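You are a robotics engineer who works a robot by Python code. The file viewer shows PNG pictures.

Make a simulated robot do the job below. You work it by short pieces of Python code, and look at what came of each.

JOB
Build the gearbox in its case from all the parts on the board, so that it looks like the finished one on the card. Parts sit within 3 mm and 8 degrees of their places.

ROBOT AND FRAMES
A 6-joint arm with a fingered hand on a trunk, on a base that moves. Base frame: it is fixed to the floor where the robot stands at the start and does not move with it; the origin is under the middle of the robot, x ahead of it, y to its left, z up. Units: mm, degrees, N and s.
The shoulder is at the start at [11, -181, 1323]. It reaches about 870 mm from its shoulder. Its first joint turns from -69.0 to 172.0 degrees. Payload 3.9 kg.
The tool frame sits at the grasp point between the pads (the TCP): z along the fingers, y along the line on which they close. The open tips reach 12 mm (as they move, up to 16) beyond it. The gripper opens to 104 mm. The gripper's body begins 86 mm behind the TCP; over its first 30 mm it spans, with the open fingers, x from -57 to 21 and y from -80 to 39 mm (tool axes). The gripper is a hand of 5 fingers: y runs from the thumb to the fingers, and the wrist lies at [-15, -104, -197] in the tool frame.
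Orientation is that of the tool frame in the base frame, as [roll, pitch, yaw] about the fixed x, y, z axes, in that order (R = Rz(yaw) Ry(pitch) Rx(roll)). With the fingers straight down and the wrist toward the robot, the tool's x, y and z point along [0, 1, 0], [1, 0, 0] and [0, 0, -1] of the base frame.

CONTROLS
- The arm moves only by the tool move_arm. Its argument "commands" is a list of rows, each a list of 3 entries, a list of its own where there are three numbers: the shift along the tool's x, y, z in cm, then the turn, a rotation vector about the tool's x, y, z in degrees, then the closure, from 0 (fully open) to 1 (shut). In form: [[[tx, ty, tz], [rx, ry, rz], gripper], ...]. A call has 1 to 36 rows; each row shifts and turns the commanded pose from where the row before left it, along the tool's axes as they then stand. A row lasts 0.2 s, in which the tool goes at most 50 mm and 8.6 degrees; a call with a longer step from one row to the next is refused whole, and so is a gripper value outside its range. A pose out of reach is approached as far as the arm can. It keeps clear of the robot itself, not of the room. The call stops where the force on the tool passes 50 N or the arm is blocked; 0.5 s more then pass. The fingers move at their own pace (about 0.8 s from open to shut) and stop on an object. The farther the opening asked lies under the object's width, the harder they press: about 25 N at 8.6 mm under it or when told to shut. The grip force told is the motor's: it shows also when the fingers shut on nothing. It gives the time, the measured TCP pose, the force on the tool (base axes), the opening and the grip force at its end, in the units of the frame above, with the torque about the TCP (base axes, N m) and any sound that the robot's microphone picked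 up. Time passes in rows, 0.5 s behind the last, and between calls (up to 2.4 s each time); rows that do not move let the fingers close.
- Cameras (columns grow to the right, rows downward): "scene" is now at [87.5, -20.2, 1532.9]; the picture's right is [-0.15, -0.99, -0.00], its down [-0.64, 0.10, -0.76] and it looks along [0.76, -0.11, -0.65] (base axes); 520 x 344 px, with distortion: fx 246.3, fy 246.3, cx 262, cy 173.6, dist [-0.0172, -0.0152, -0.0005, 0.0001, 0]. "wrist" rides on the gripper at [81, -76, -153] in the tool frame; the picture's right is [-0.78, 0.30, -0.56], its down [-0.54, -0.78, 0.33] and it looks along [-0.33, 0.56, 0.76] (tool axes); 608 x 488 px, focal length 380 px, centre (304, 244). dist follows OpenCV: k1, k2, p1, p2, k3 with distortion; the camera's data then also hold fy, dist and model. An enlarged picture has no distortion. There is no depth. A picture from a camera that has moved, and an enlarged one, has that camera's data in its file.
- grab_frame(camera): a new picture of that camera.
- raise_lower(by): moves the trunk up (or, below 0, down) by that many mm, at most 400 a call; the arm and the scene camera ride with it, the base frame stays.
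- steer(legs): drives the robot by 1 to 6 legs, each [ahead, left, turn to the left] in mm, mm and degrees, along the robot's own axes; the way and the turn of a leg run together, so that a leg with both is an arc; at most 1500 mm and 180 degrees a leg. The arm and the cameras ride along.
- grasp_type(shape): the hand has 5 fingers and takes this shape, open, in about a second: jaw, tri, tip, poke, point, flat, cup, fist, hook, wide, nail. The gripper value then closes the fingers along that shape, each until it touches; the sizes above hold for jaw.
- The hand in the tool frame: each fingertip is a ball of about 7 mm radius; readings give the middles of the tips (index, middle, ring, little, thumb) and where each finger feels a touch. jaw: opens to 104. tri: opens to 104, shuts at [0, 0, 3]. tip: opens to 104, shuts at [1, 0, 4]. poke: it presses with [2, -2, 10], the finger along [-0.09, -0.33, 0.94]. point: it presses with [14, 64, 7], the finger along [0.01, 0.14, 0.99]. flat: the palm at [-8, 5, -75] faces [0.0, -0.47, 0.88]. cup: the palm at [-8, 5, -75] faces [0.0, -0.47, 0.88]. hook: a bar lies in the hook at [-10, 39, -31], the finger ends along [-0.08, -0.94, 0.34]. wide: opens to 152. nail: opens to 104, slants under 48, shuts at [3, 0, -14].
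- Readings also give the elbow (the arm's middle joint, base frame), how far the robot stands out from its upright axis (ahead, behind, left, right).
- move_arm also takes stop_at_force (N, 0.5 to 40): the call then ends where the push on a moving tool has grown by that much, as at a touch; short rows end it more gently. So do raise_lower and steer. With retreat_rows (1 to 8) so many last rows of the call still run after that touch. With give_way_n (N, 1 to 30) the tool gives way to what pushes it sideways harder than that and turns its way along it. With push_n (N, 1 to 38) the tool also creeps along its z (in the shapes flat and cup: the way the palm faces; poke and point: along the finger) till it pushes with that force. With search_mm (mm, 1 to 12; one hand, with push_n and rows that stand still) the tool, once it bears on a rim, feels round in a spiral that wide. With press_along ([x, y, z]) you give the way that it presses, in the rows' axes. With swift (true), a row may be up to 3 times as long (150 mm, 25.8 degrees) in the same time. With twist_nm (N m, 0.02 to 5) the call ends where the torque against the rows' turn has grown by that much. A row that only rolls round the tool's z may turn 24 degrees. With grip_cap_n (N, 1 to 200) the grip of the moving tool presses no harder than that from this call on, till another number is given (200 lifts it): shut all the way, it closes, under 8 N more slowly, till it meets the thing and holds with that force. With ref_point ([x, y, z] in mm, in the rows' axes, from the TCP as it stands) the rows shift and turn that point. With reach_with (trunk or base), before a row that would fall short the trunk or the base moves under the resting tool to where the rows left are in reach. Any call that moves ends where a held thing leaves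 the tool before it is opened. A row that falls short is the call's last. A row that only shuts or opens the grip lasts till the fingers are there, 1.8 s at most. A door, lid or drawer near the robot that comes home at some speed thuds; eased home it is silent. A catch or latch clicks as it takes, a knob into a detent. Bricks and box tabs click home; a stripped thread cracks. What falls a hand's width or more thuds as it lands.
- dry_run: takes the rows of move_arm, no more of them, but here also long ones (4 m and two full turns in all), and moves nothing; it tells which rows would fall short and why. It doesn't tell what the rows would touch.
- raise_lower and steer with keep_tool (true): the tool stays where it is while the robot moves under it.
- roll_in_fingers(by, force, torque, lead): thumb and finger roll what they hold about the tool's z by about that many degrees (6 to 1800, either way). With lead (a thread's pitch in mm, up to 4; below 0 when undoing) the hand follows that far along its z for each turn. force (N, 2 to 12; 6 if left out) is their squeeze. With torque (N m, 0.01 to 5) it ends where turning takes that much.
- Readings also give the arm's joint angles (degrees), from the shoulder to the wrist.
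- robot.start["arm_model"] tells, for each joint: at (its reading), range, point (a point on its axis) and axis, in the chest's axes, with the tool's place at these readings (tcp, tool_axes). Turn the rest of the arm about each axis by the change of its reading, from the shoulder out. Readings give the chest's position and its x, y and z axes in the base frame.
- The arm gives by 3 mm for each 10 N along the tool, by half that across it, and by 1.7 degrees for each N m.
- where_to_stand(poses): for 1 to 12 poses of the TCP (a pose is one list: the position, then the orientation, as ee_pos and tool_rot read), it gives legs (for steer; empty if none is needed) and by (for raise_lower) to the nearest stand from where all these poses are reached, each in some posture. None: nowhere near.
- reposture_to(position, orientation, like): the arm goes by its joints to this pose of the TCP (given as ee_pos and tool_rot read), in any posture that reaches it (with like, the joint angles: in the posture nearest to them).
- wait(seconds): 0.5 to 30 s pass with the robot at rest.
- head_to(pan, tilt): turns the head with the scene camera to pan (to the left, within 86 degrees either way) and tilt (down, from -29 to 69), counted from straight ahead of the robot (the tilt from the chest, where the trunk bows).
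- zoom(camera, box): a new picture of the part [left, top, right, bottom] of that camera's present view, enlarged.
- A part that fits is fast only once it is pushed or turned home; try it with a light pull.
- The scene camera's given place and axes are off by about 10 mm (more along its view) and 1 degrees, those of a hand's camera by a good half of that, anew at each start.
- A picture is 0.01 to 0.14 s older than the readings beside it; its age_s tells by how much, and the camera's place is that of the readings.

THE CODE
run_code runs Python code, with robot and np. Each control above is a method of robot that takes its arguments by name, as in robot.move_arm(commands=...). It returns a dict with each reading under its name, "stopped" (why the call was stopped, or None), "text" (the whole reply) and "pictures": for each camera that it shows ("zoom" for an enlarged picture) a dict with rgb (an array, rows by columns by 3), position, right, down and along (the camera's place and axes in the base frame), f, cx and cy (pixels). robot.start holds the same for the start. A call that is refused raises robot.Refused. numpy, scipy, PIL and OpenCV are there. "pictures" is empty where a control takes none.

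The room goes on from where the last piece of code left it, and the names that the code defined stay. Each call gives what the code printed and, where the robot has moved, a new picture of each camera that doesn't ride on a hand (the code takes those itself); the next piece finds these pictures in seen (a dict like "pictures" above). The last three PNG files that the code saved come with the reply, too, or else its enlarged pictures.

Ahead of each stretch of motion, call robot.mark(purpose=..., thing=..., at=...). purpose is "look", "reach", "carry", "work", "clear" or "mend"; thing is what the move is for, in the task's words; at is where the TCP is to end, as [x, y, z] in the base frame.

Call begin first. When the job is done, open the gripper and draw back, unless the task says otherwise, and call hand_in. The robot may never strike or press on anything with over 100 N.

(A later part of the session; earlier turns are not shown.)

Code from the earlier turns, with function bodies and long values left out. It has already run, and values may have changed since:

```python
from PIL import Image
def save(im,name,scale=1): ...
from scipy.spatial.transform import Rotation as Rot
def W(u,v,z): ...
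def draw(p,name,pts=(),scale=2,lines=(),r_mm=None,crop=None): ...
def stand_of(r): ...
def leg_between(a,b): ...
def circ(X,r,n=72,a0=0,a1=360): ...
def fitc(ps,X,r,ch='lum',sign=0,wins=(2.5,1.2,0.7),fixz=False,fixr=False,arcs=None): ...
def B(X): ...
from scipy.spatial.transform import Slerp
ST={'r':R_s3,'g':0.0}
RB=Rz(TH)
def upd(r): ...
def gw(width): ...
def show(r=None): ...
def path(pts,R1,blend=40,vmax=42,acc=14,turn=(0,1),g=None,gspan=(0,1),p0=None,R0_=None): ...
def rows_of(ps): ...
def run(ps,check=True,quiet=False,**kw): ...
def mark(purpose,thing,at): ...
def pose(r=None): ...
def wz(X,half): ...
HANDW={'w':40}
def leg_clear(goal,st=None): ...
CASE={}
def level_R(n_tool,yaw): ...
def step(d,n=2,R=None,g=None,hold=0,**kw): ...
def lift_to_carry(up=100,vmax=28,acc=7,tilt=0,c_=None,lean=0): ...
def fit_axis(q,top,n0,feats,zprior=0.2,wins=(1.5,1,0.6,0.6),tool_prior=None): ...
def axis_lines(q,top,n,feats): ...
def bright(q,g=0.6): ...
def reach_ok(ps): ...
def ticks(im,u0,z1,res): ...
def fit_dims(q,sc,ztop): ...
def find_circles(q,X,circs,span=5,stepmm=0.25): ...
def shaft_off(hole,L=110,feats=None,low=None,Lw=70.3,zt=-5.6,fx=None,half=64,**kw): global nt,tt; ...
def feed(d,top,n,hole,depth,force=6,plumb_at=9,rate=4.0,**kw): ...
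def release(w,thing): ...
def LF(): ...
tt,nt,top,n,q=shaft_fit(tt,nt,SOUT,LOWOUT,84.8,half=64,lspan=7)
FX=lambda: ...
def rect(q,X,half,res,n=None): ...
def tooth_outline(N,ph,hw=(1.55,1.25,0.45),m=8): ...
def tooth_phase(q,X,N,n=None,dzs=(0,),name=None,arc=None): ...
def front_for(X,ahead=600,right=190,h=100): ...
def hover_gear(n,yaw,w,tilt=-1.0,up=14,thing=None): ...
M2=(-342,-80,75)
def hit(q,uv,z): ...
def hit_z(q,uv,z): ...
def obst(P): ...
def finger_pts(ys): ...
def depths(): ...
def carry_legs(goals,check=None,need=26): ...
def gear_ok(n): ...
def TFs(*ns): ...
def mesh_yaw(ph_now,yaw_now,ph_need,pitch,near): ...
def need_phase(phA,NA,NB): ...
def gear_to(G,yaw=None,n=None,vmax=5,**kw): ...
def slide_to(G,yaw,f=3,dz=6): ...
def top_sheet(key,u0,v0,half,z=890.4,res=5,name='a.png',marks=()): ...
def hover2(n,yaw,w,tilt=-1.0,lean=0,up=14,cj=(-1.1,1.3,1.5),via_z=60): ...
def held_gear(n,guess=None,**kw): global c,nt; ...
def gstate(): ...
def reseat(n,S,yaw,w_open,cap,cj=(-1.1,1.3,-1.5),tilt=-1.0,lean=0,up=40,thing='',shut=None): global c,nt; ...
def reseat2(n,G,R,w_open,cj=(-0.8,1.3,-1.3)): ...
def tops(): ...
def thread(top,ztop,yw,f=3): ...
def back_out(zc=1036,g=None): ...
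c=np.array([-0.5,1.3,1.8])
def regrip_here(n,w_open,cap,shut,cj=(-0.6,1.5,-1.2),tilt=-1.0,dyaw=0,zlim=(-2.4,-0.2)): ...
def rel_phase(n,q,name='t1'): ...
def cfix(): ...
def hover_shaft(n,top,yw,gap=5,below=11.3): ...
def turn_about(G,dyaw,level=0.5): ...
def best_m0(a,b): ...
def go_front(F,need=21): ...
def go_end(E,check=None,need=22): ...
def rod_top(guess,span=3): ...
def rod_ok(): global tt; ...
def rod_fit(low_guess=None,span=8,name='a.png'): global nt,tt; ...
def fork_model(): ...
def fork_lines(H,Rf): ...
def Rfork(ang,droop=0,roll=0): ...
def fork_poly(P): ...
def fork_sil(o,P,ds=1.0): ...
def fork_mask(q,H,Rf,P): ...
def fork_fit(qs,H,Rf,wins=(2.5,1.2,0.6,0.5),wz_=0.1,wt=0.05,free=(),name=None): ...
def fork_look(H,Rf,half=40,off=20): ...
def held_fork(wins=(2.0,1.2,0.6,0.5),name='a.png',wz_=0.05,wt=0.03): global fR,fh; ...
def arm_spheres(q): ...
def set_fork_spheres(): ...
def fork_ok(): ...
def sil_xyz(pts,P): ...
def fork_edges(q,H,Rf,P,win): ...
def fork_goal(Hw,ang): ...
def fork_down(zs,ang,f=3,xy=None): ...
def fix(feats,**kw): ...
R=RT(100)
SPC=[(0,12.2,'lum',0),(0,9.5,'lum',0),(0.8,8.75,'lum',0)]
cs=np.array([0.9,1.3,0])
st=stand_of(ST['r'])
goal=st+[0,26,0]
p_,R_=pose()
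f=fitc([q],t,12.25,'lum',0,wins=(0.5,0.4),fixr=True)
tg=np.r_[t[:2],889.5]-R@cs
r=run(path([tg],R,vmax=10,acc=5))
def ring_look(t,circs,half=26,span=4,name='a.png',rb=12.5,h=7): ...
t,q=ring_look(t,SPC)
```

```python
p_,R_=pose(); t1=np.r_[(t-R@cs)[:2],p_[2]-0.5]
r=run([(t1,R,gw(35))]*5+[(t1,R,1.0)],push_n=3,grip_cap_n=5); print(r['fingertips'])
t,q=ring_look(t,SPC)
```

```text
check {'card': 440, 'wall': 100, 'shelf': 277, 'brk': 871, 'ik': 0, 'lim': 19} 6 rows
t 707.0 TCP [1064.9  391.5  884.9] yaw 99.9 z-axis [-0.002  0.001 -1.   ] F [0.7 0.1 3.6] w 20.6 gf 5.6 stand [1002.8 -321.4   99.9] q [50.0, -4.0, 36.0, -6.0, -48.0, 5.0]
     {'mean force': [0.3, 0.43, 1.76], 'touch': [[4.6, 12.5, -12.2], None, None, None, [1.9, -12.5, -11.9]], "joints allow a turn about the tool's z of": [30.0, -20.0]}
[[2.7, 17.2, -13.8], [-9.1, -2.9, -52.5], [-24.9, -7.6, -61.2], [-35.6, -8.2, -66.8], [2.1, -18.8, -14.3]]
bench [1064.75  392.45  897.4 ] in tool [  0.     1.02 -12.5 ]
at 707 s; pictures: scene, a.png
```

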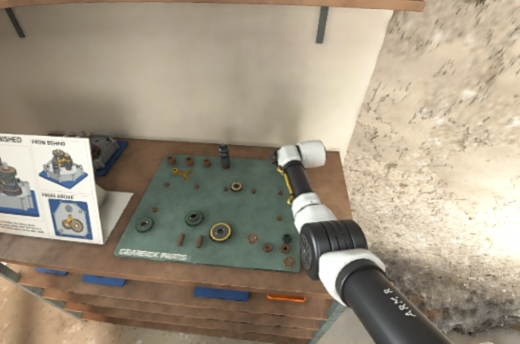

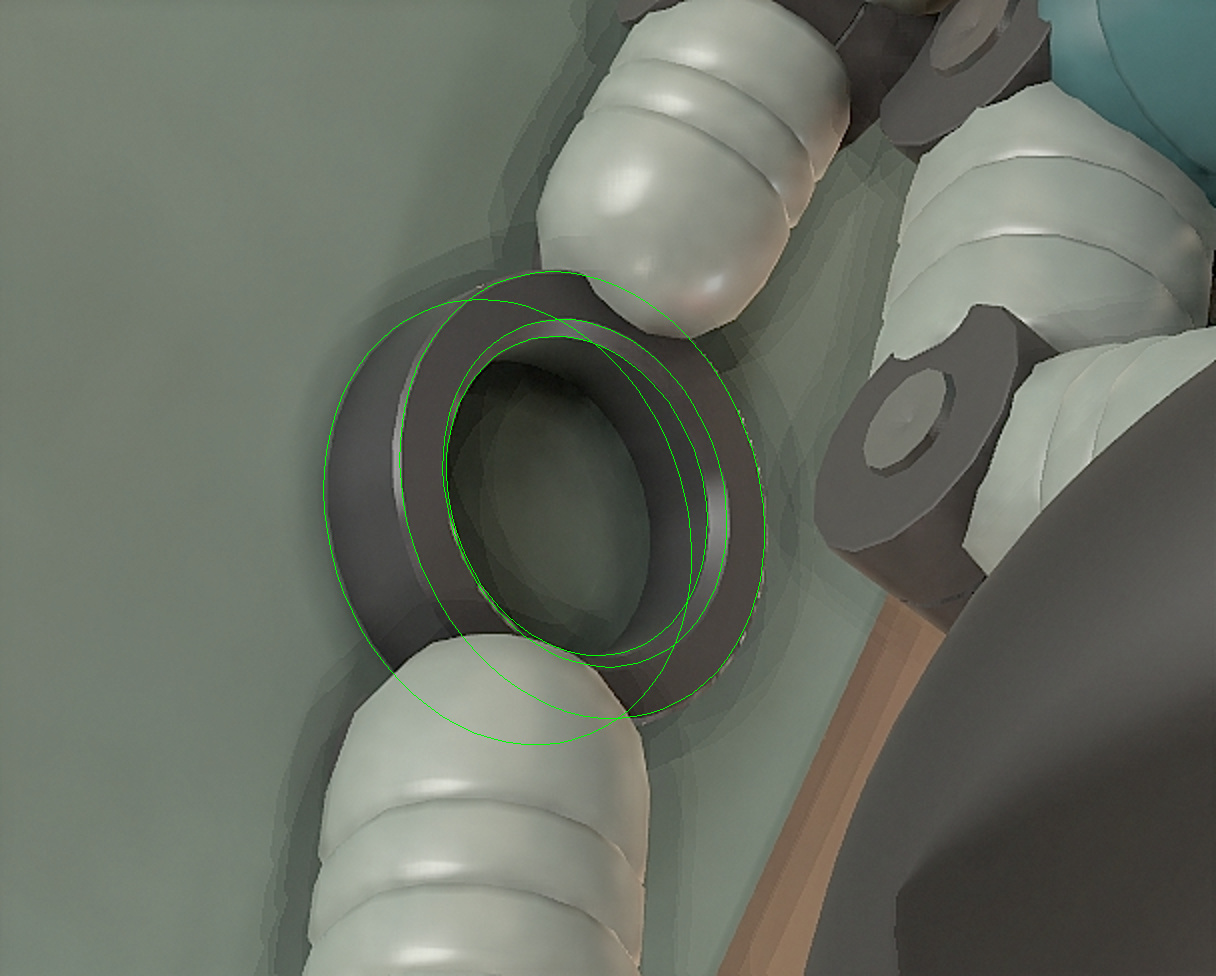

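```python
mark('carry','black spacer',W(266.9,396.6,985))
RING_F={'sp':[('c',0,12.25,'lum',0,-180,180),('c',0,9.55,'lum',0,-180,180),('c',0.8,8.75,'lum',0,-180,180),('c',6.8,12.45,'lum',0,-60,60)]}
def held_ring(kind,span=3,name='a.png',zprior=1.5,half=24):
    global c,nt
    p_,R_=pose(); X=p_+R_@c; q=wz(X,half); F_=RING_F[kind]; n=R_@nt
    X=find_circles(q,X,[(f[1],f[2],f[3],f[4]) for f in F_ if f[5]==-180],span,0.2)
    X,n,e=fit_axis(q,X,n,F_,zprior=zprior,wins=(0.9,0.6,0.45,0.35)); c=R_.T@(X-p_); nt=R_.T@n
    print('held: tool',c.round(2),'bench',B(X).round(2),'lean (u,v)',np.degrees(RB.T@n)[:2].round(1),'in tool',np.degrees(nt[:2]).round(1),[a_[2] if a_ else None for a_ in e])
    if name: draw(bright(q,0.7),name,lines=axis_lines(q,X,n,F_),scale=2)
    return q
c=np.array([0,1.0,-12.5]); nt=np.array([0,0,-1.]); q=held_ring('sp',name=None)
r=step([0,0,16],n=2,hold=3); print(r['fingertips']); q=held_ring('sp')
```

```text
held: tool [  0.11   0.85 -12.78] bench [1064.67  392.27  897.68] lean (u,v) [ 0.5 -0.4] in tool [-0.4 -0.4] [0.06, 0.09, 0.05, 0.01]
check {'card': 440, 'wall': 100, 'shelf': 265, 'brk': 867, 'ik': 0, 'lim': 19} 5 rows
t 708.4 TCP [1065.5  390.2  899.5] yaw 99.9 z-axis [-0.002 -0.    -1.   ] F [-0.   0.9  0.5] w 20.1 gf 5.0 stand [1002.8 -321.4   99.9] q [49.0, -4.0, 41.0, -5.0, -52.0, 4.0]
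     {'mean force': [-0.39, -0.07, -0.15], 'touch': [[2.8, 12.5, -13.1], None, None, None, [2.8, -13.2, -12.2]], "joints allow a turn about the tool's z of": [40.0, -30.0]}
[[2.7, 17.2, -13.8], [-9.2, -2.6, -56.9], [-24.9, -5.6, -63.7], [-37.4, -6.3, -70.2], [2.1, -18.8, -14.3]]
held: tool [  0.38   0.47 -12.44] bench [1065.1   390.62  911.94] lean (u,v) [ 0.9 -1.9] in tool [-0.5 -2.1] [0.07, 0.05, 0.05, 0.03]
at 708 s; pictures: scene, a.png
```

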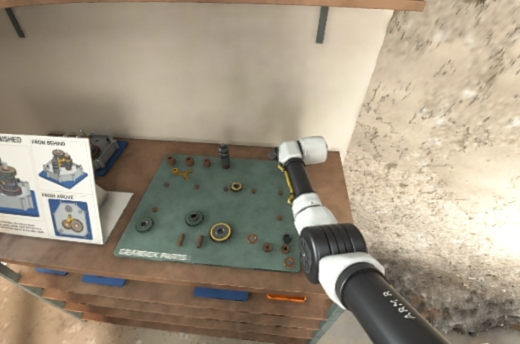

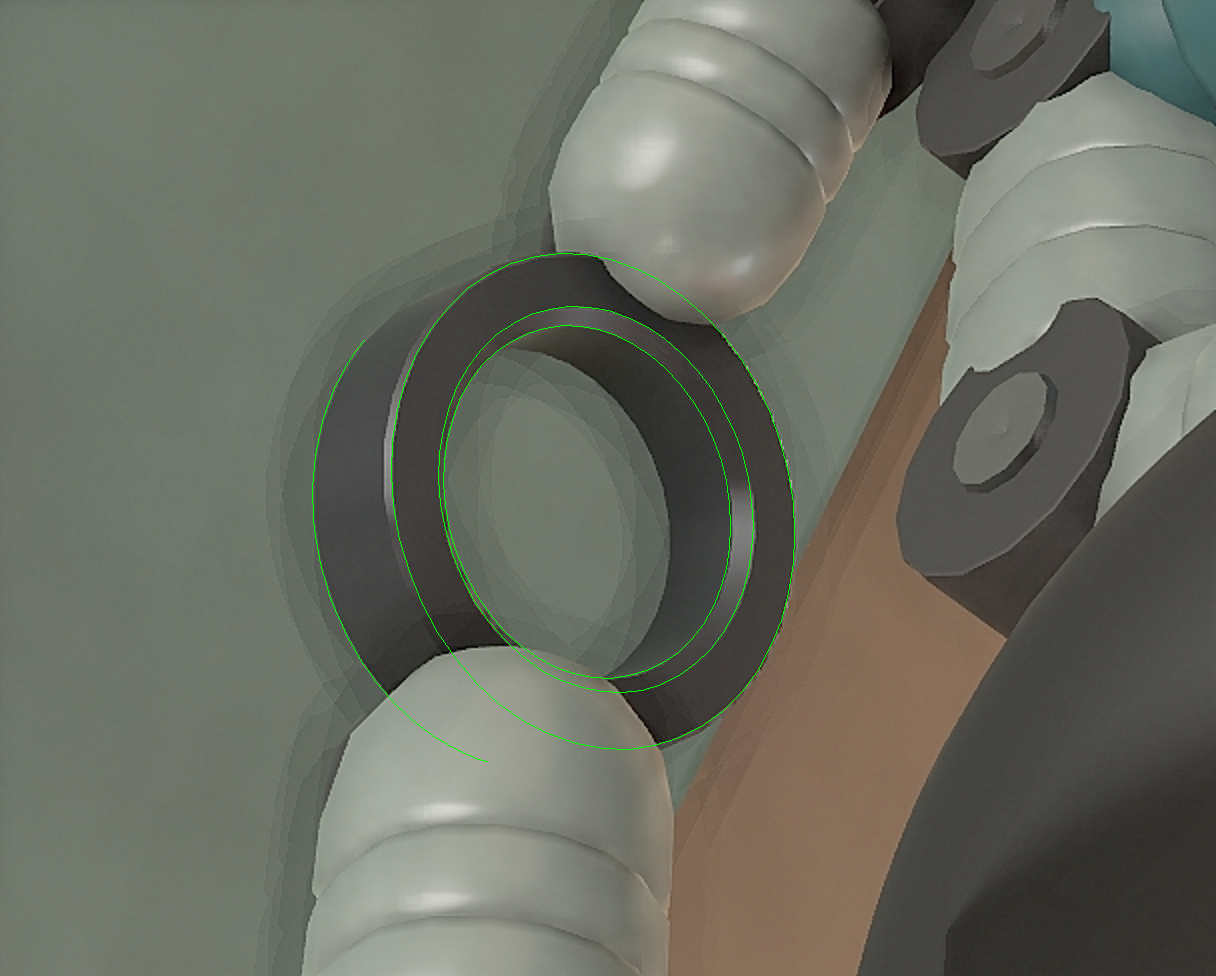

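```python
HANDW['w']=21
r=lift_to_carry(up=70,vmax=32,acc=8); q=held_ring('sp'); print(r['fingertips'])
m=best_m0(stand_of(ST['r']),M2); print(m,leg_clear(m)[0])
```

```text
check {'card': 441, 'wall': 101, 'shelf': 188, 'brk': 859, 'ik': 0, 'lim': 13} 11 rows
t 711.0 TCP [1102.   245.9 1059.1] yaw 90.3 z-axis [ 0.007  0.004 -1.   ] F [ 0.3  0.7 -0.3] w 19.3 gf 4.7 stand [1002.8 -321.4   99.9] q [31.0, -10.0, 104.0, -17.0, -98.0, 4.0]
     {'touch': [[3.0, 11.8, -10.1], None, None, None, [1.8, -13.6, -7.7]], "joints allow a turn about the tool's z of": [10.0, -80.0]}
held: tool [  0.84  -0.39 -10.94] bench [1101.12  245.42 1070.03] lean (u,v) [-0.2 -9.1] in tool [-0.1 -8.9] [0.06, 0.04, 0.04, 0.03]
[[2.7, 17.2, -13.8], [-9.2, -2.6, -56.9], [-26.5, -4.4, -63.5], [-37.4, -6.3, -70.2], [3.5, -18.9, -13.9]]
(np.float64(-335.0), np.float64(-600.0), np.float64(78.0)) {'card': 108, 'wall': 249, 'brk': 558, 'shelf': 211, 'base': 37, 'basewall': 69, 'shafts': 218}
at 711 s; pictures: scene, a.png
```

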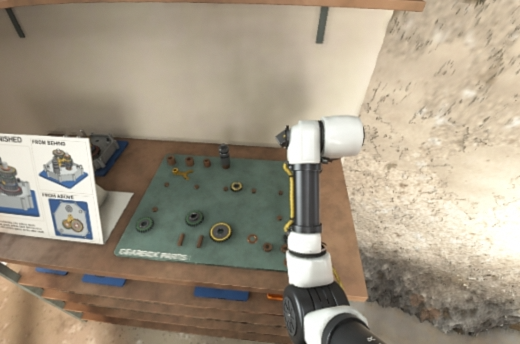

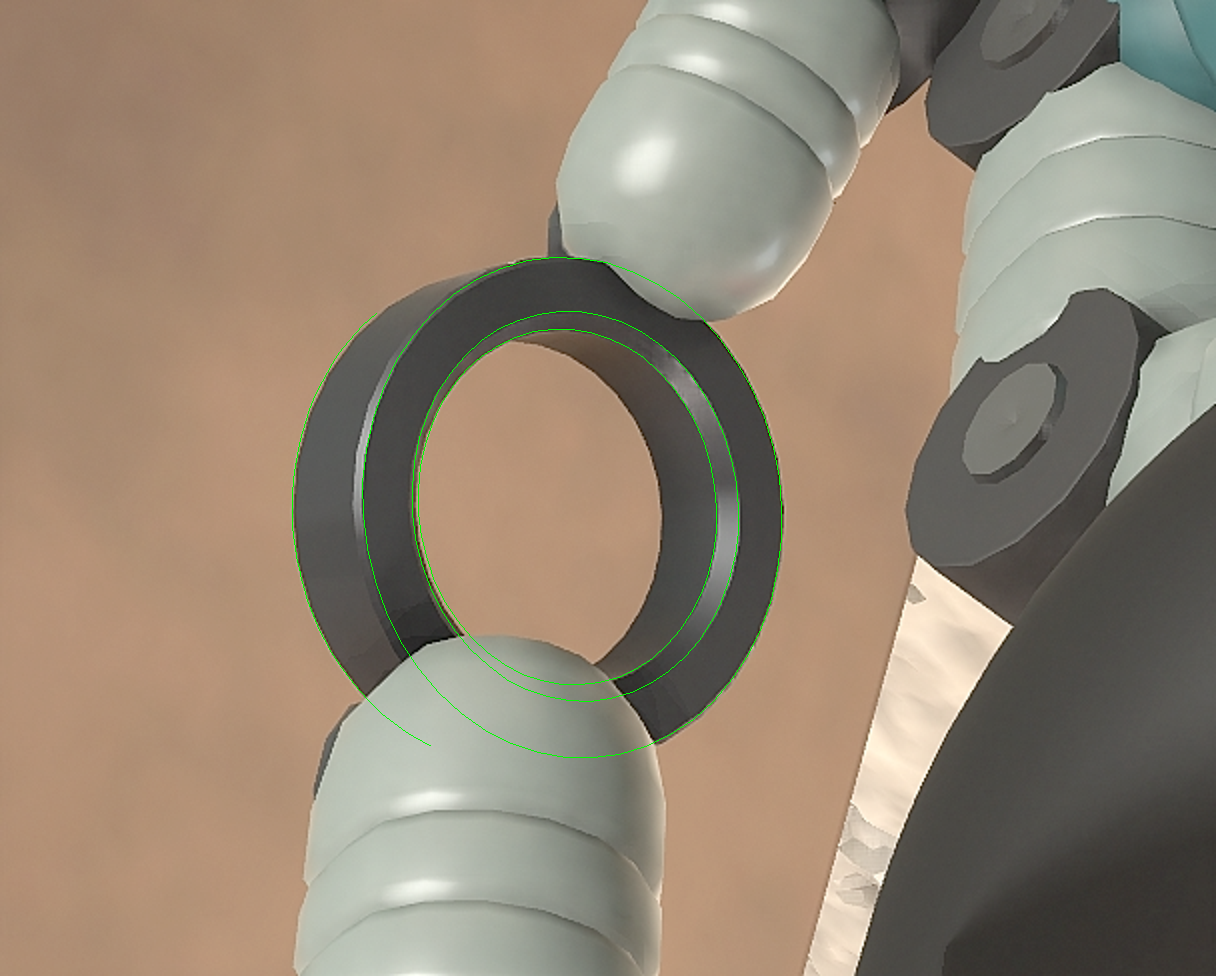

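```python
for i in range(2):
    r=upd(robot.wait(seconds=1.5)); q=held_ring('sp',name=None); print(r['grasp_force'],r['gripper_width'],r.get('touch'),r['fingertips'][0],r['fingertips'][4])
```

```text
held: tool [  0.7   -0.25 -10.63] bench [1101.27  245.8  1069.72] lean (u,v) [-0.5 -9.5] in tool [ 0.2 -9.4] [0.03, 0.03, 0.03, 0.03]
4.8 19.3 [[4.0, 11.6, -10.0], None, None, None, [1.2, -13.4, -7.8]] [2.7, 17.2, -13.8] [3.5, -18.9, -13.9]
held: tool [  0.67  -0.21 -10.56] bench [1101.3   245.84 1069.66] lean (u,v) [-0.6 -9.6] in tool [ 0.3 -9.5] [0.04, 0.03, 0.03, 0.03]
5.1 19.3 [[3.1, 11.7, -10.2], None, None, None, [0.7, -13.6, -8.3]] [2.7, 17.2, -13.8] [3.5, -18.9, -13.9]
at 714 s; pictures: scene, 1804_zoom.png, 1806_zoom.png
```

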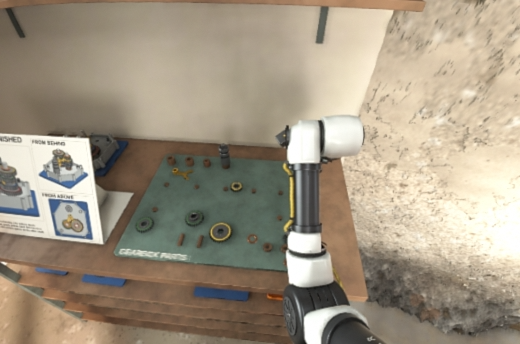

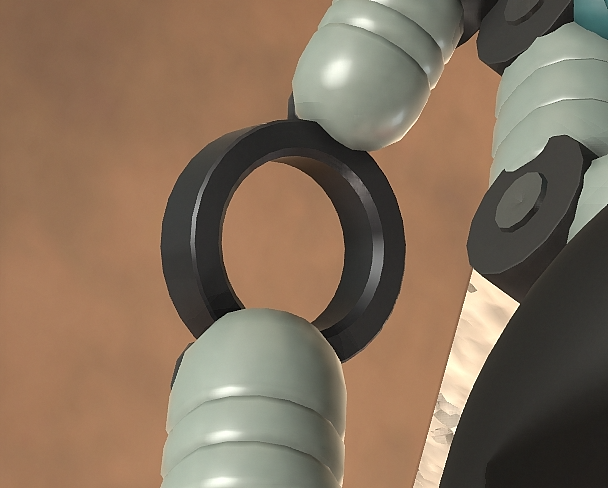

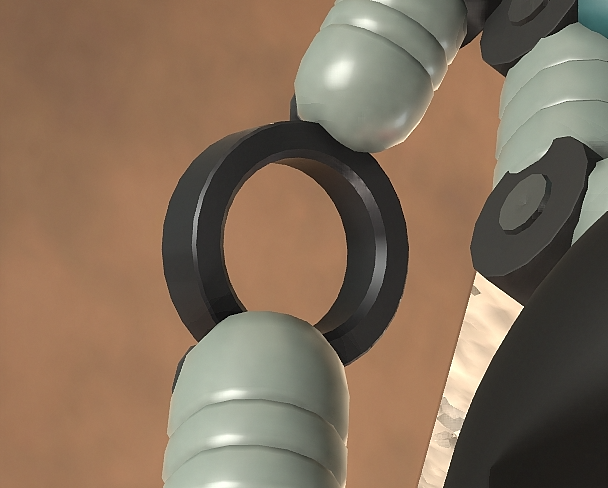

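```python
def ring_ok(kind):
    def f():
        tc=ST['r'].get('touch'); ok=bool(tc) and tc[4] is not None and tc[0] is not None
        if ok: held_ring(kind,name=None)
        print('   ',tc); return ok
    return f
ok=go_end((-338,218,32),ring_ok('sp')); print(ok); show()
e=cfix(); tops(); q=held_ring('sp')
```

```text
drove [-304.8, 1340.7, -21.91] -> [-301.7, 1322.9, -22.3] stand [-317.9 -592.6   77.6] clear {'card': 107, 'wall': 248, 'brk': 557, 'shelf': 210, 'base': 37, 'basewall': 69, 'shafts': 217} t 721.8  {} gf 4.6
held: tool [  0.37   0.12 -10.52] bench [ -13.85 -110.09 1068.41] lean (u,v) [-4.2 -7.1] in tool [ 0.7 -8.2] [0.05, 0.05, 0.04, 0.03]
    [[-0.1, 11.4, -10.4], None, None, None, [0.9, -12.4, -7.7]]
drove [492.4, 144.8, -2.61] -> [495.2, 144.2, -2.4] stand [-341.7  -77.4   75.2] clear {'card': 56, 'wall': 104, 'brk': 170, 'shelf': 114, 'base': 67, 'basewall': 62, 'shafts': 555} t 725.6  {} gf 5.0
held: tool [  0.32   0.22 -10.35] bench [ -14.99  394.34 1069.25] lean (u,v) [-4.8 -7.1] in tool [ 1.1 -8.3] [0.07, 0.02, 0.02, 0.04]
    [[0.7, 11.9, -10.4], None, None, None, [1.0, -12.6, -7.7]]
drove [245.8, 176.4, -43.21] -> [244.9, 180.2, -43.5] stand [-340.8  219.4   31.7] clear {'card': 50, 'wall': 101, 'brk': 118, 'shelf': 103, 'base': 54, 'basewall': 36, 'shafts': 337} t 728.6  {} gf 5.3
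held: tool [  0.98   0.27 -10.55] bench [ 224.53  336.23 1069.35] lean (u,v) [-8.1 -1.5] in tool [ 1.3 -8.1] [0.09, 0.02, 0.01, 0.04]
    [[3.0, 11.5, -10.3], None, None, None, [2.1, -12.8, -7.7]]
True
t 728.6 TCP [ 220.7  337.2 1058.8] yaw 22.1 z-axis [ 0.003 -0.006 -1.   ] F [0.7 0.7 0.1] w 19.3 gf 5.3 stand [-340.8  219.4   31.7] q [32.0, -10.0, 104.0, -17.0, -98.0, 4.0]
     {'touch': [[3.0, 11.5, -10.3], None, None, None, [2.1, -12.8, -7.7]]}
fix(7): true TCP [ 223.68  337.88 1057.42] yaw 22.44 z-axis [ 0.005 -0.008 -1.   ] bias [-0.5 -1.2 -0.1] [-0.08 -0.13  0.33] res 0.04
topL [ 266.69  396.2  1008.4 ] 0.14 [64]
topR [ 316.13  396.33 1008.4 ] 0.05 [69]
held: tool [  0.99   0.25 -10.59] bench [ 223.48  338.97 1068.  ] lean (u,v) [-8.3 -1.4] in tool [ 1.4 -8.1] [0.07, 0.02, 0.02, 0.04]
at 729 s; pictures: scene, a.png
```

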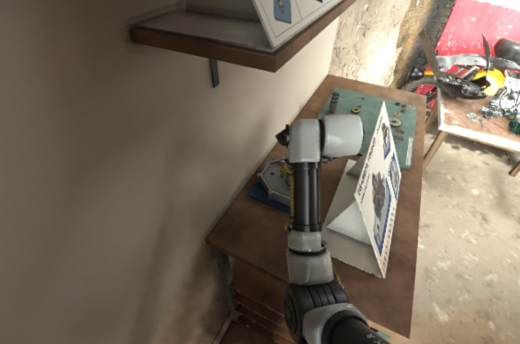

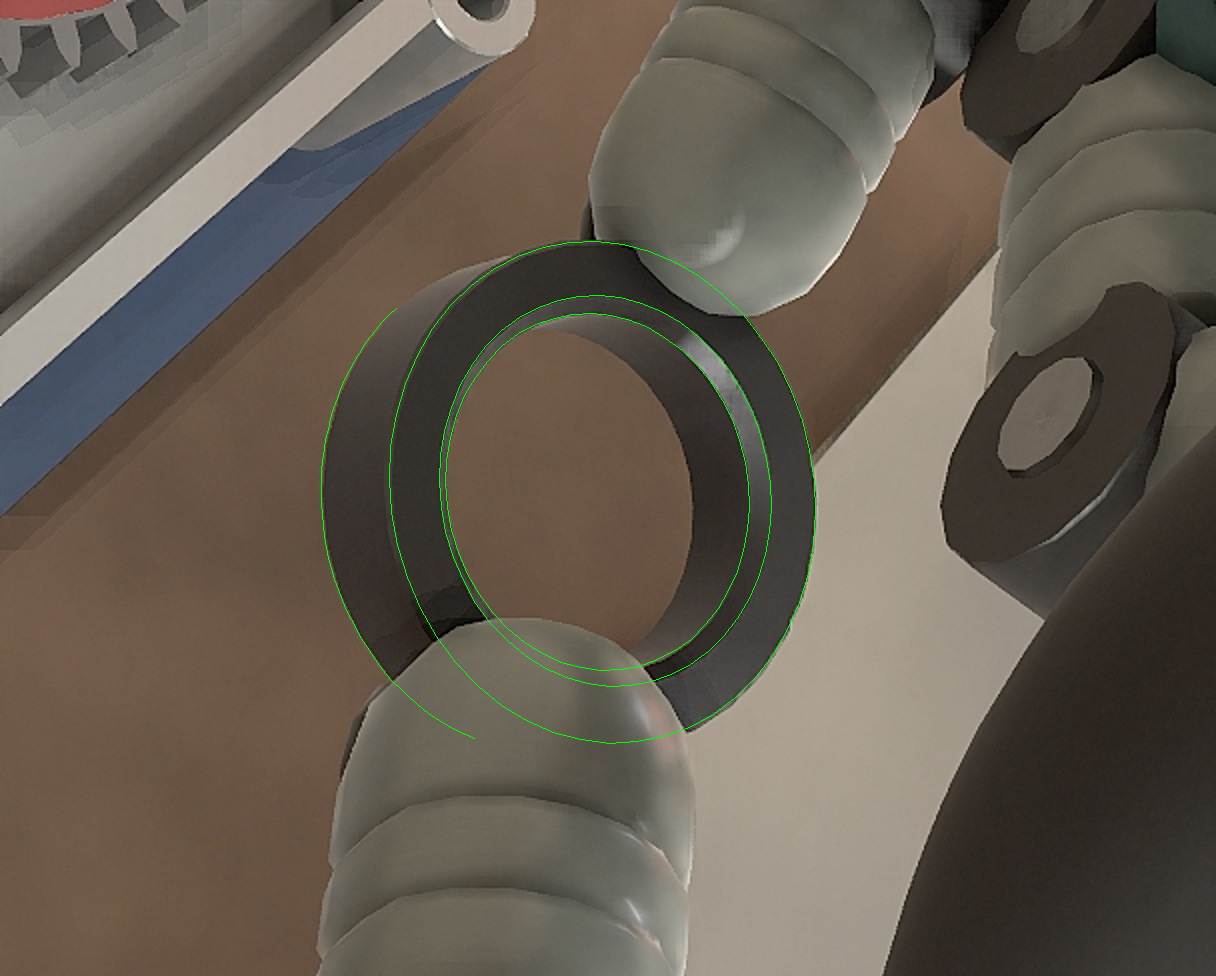

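```python
def hover_ring(kind,top,yw,h,gap=4):
    Rl=level_R(nt,yw); tg=CASE[top]+[0,0,h+gap]-Rl@c
    r=run(path([tg+[0,0,22]+RB@[-8,-8,0],tg],Rl,vmax=26,acc=8,blend=30,turn=(0,0.9)))
    e=cfix(); return held_ring(kind)
q=hover_ring('sp','topL',62,7)
p_,R_=pose(); print('off',(RB.T@(p_+R_@c-CASE['topL'])).round(2))
g=robot.grab_frame(camera='wrist')['pictures']['wrist']
Image.fromarray(bright(g,0.6)['rgb']).resize((1216,976),Image.BICUBIC).save('w.png')
```

```text
check {'card': 21, 'wall': 97, 'shelf': 106, 'brk': 121, 'ik': 0, 'lim': 14} 8 rows
t 730.7 TCP [ 267.3  395.7 1009.1] yaw 62.0 z-axis [-0.089 -0.114 -0.989] F [ 0.7  0.3 -0.2] w 19.3 gf 5.1 stand [-340.9  219.3   31.7] q [45.0, -2.0, 75.0, 13.0, -94.0, -24.0]
     {'touch': [[2.3, 12.1, -10.2], None, None, None, [1.9, -13.0, -8.5]], "joints allow a turn about the tool's z of": [120.0, -50.0]}
fix(5): true TCP [ 266.98  393.96 1009.7 ] yaw 61.91 z-axis [-0.088 -0.114 -0.99 ] bias [-0.8 -3.   0.5] [-0.08 -0.24  0.2 ] res 0.04
held: tool [  0.99   0.32 -10.54] bench [ 267.19  395.9  1020.12] lean (u,v) [0.2 0.1] in tool [ 1.2 -7.9] [0.11, 0.03, 0.03, 0.03]
off [ 0.5  -0.29 11.72]
at 731 s; pictures: scene, a.png, w.png
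```

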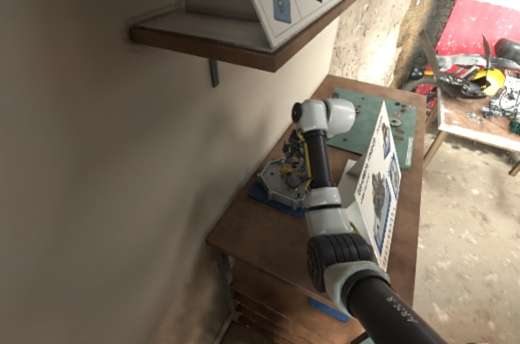

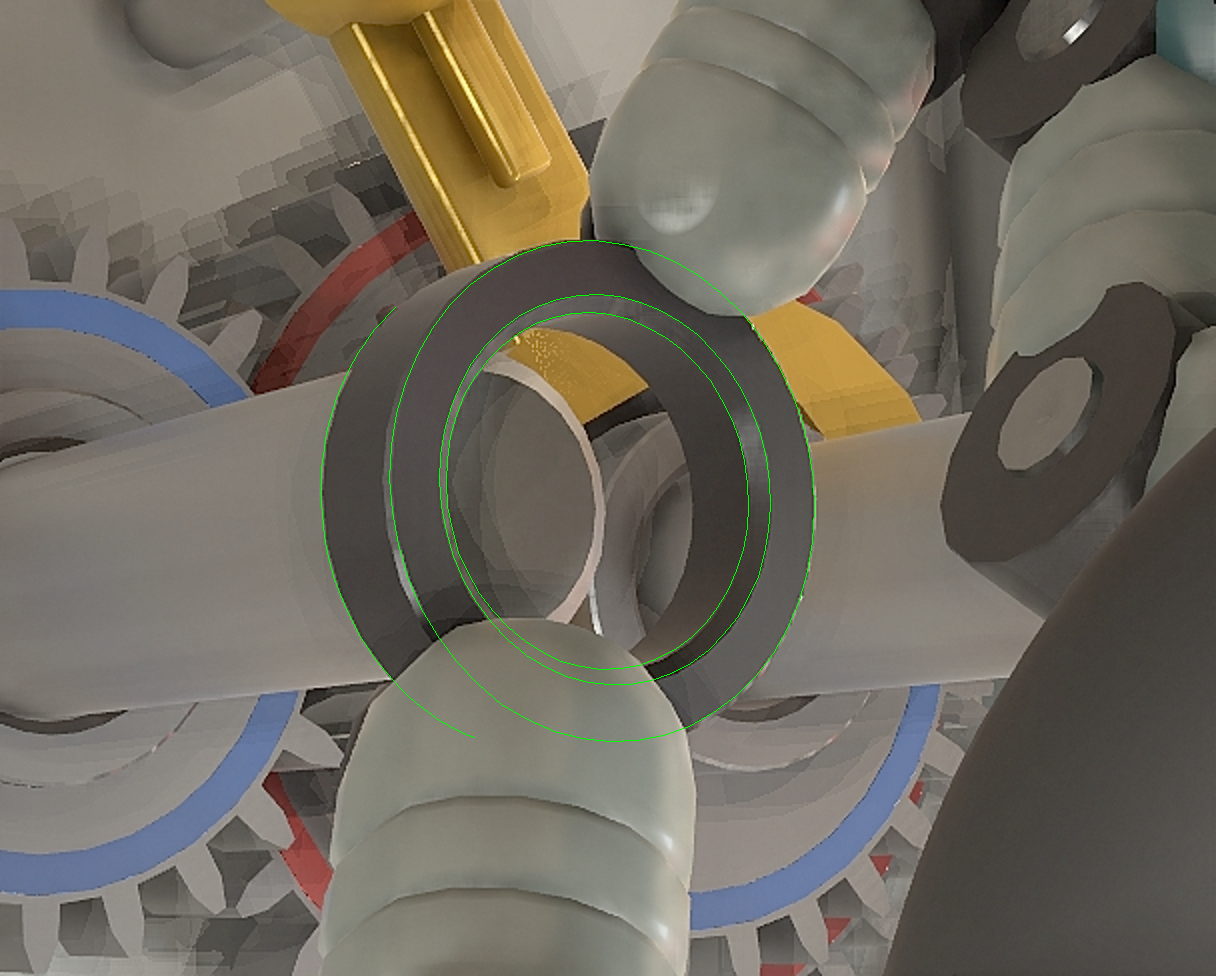

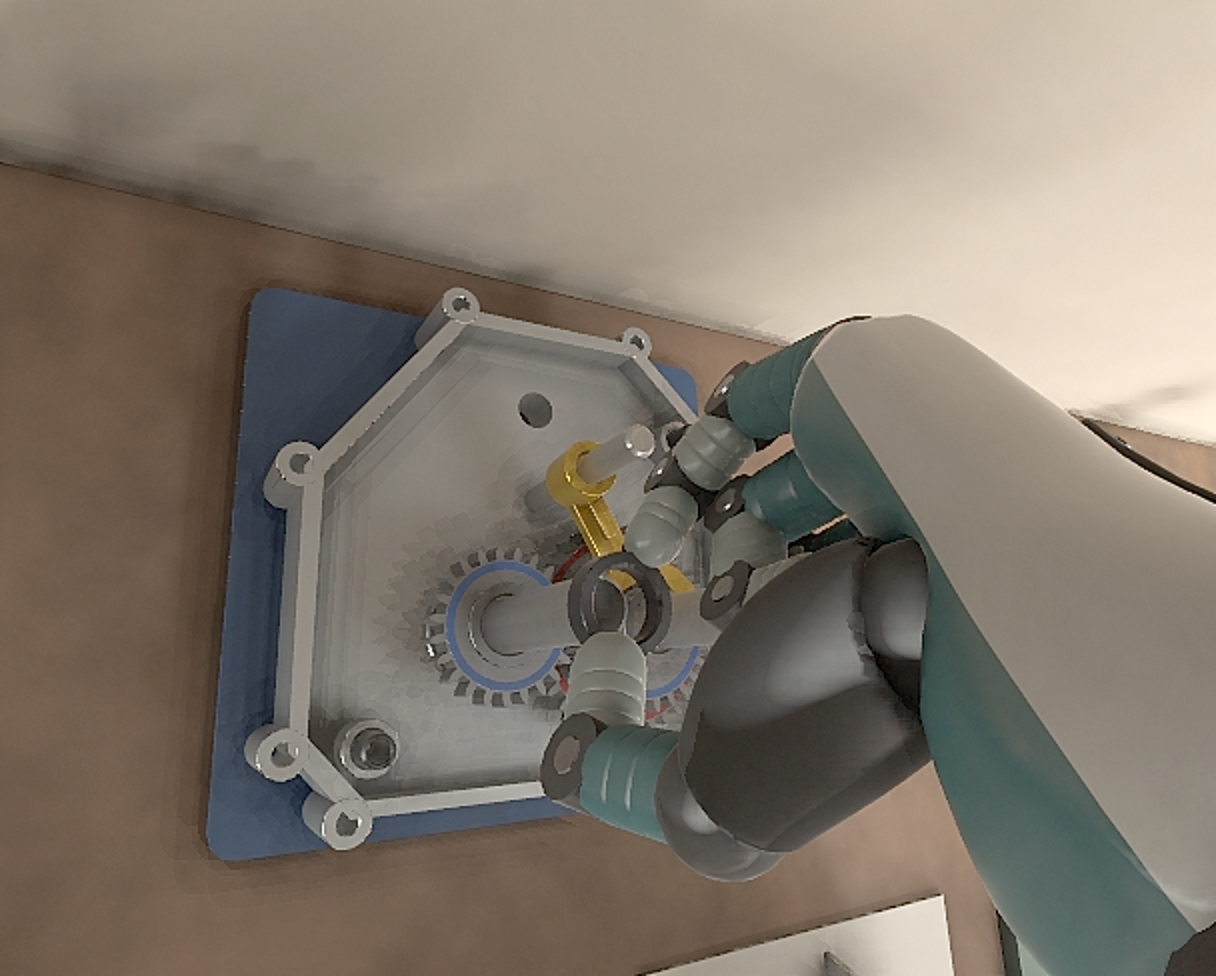

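```python
import inspect
mark('carry','black spacer',CASE['topL']+[0,0,-12])
r=thread('topL',1007,62)
q=held_ring('sp'); print(ST['r'].get('touch'))
```

```text
check {'card': 22, 'wall': 97, 'shelf': 126, 'brk': 125, 'ik': 0, 'lim': 20} 3 rows
t 731.9 TCP [265.7 393.9 996.9] yaw 62.2 z-axis [-0.077 -0.11  -0.991] F [ 0.2 -0.5  0.1] w 19.0 gf 5.0 stand [-340.9  219.3   31.7] q [44.0, -2.0, 75.0, 13.0, -93.0, -25.0]
     {'touch': [[2.7, 12.8, -9.3], None, None, None, [0.5, -13.0, -7.7]], "joints allow a turn about the tool's z of": [120.0, -50.0]}
held: tool [  0.53  -0.14 -10.48] bench [ 265.95  395.22 1007.32] lean (u,v) [ 0.  -4.2] in tool [ -1.  -11.3] [0.08, 0.06, 0.1, 0.06]
[[2.7, 12.8, -9.3], None, None, None, [0.5, -13.0, -7.7]]
at 732 s; pictures: scene, a.png
```

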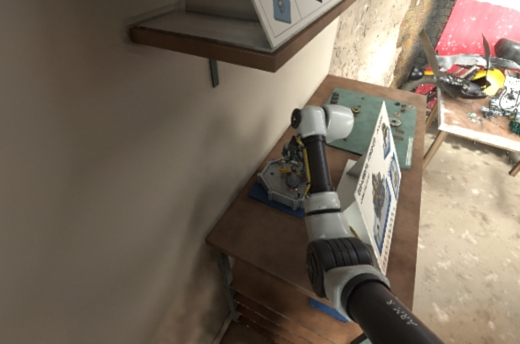

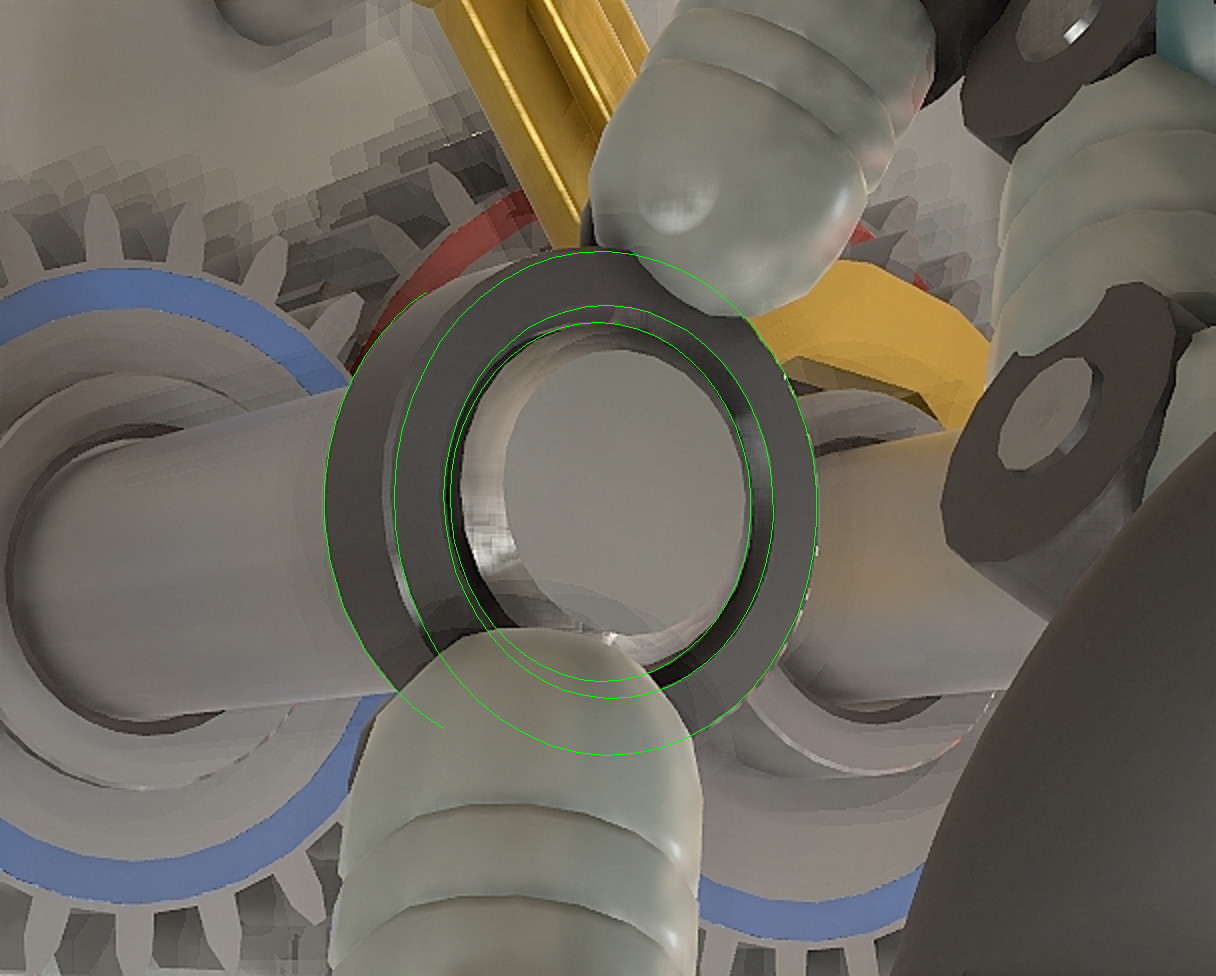

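```python
p_,R_=pose(); G=np.r_[CASE['topL'][:2],1003.5]
Rn,tg=turn_about(G,0,level=0.6)
r=run([((p_+tg)/2,Slerp([0,1],Rot.from_matrix([R_,Rn]))(0.5).as_matrix(),1.0),(tg,Rn,1.0)],stop_at_force=2.5)
q=held_ring('sp')
r=release(34,'black spacer')
q=wz(CASE['topL']+[0,0,-30],45); save(bright(q,0.7)['rgb'],'b.png',2)
```

```text
check {'card': 28, 'wall': 95, 'shelf': 138, 'brk': 120, 'ik': 0, 'lim': 20} 2 rows
t 735.5 TCP [267.3 394.5 991.5] yaw 62.2 z-axis [-0.079 -0.152 -0.985] F [-0.5  0.3 -0.2] w 19.0 gf 5.1 stand [-340.9  219.3   31.7] q [44.0, -3.0, 73.0, 10.0, -93.0, -26.0]
     {'touch': [[0.5, 11.8, -8.9], None, None, None, [1.2, -11.6, -8.7]], "joints allow a turn about the tool's z of": [110.0, -50.0]}
held: tool [-2.3   2.3  -9.97] bench [ 271.17  396.96 1000.94] lean (u,v) [1.1 0.8] in tool [-0.6 -8.6] [0.15, 0.12, 0.05, 0.05]
check {'card': 30, 'wall': 95, 'shelf': 141, 'brk': 121, 'ik': 0, 'lim': 21} 1 rows
t 737.1 TCP [267.4 394.3 991.6] yaw 62.1 z-axis [-0.08  -0.153 -0.985] F [ 0.4  0.4 -0.8] w 34.0 gf 0.0 stand [-340.9  219.3   31.7] q [44.0, -3.0, 73.0, 10.0, -93.0, -26.0]
     {'mean force': [0.06, 0.19, 0.01], "joints allow a turn about the tool's z of": [110.0, -50.0]}
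at 737 s; pictures: scene, a.png, b.png
```

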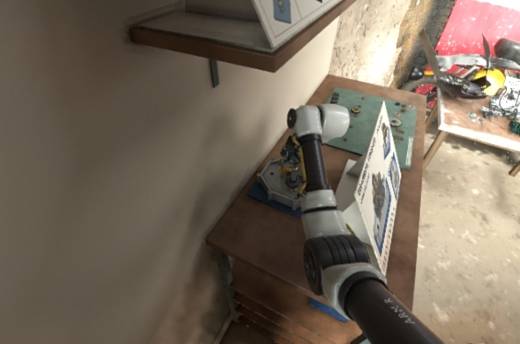

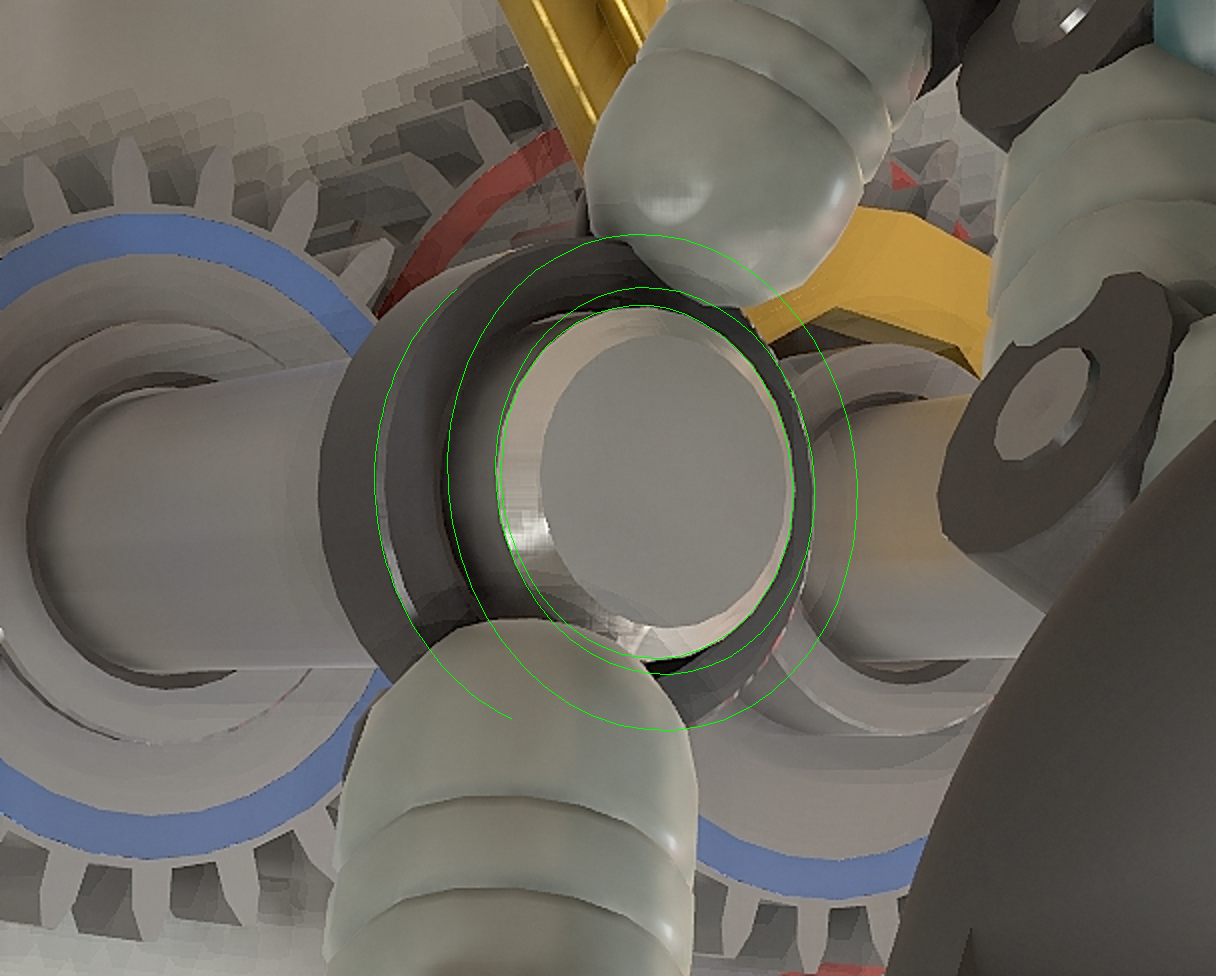

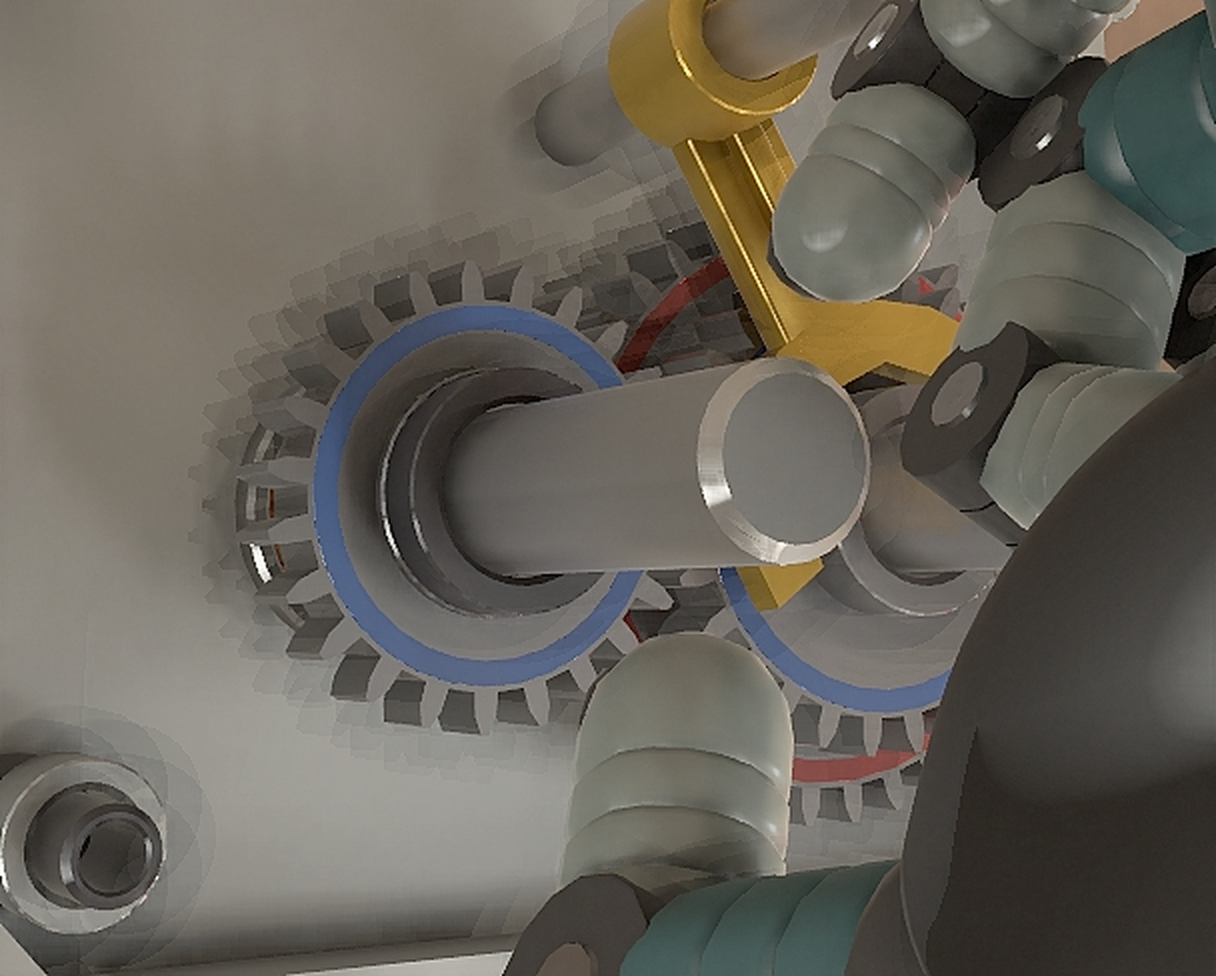

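```python
e=cfix()
X=np.r_[CASE['bluS'][:2],956.5]; q=wz(X,22)
F_=[('c',0,12.25,'lum',0,-100,100),('c',6.8,12.45,'lum',0,-60,60)]
draw(bright(q,0.6),'a.png',lines=[circ(X,12.25),circ(X,9.55),(circ(X-[0,0,7],12.5),(255,0,0)),(circ(CASE['bluS'],19.75),(255,255,0))],scale=2)
r=back_out()
```

```text
fix(5): true TCP [265.46 393.62 992.44] yaw 62.15 z-axis [-0.081 -0.152 -0.985] bias [-2.7 -3.7  1.3] [-0.02 -0.16  0.23] res 0.04
check {'card': 24, 'wall': 95, 'shelf': 98, 'brk': 114, 'ik': 0, 'lim': 13} 11 rows
t 739.8 TCP [ 220.1  334.9 1061.6] yaw 21.8 z-axis [ 0.002  0.001 -1.   ] F [0.5 0.4 0.5] w 34.0 gf 0.1 stand [-340.9  219.3   31.7] q [32.0, -10.0, 104.0, -17.0, -98.0, 5.0]
     {"joints allow a turn about the tool's z of": [10.0, -80.0]}
at 740 s; pictures: scene, a.png
```

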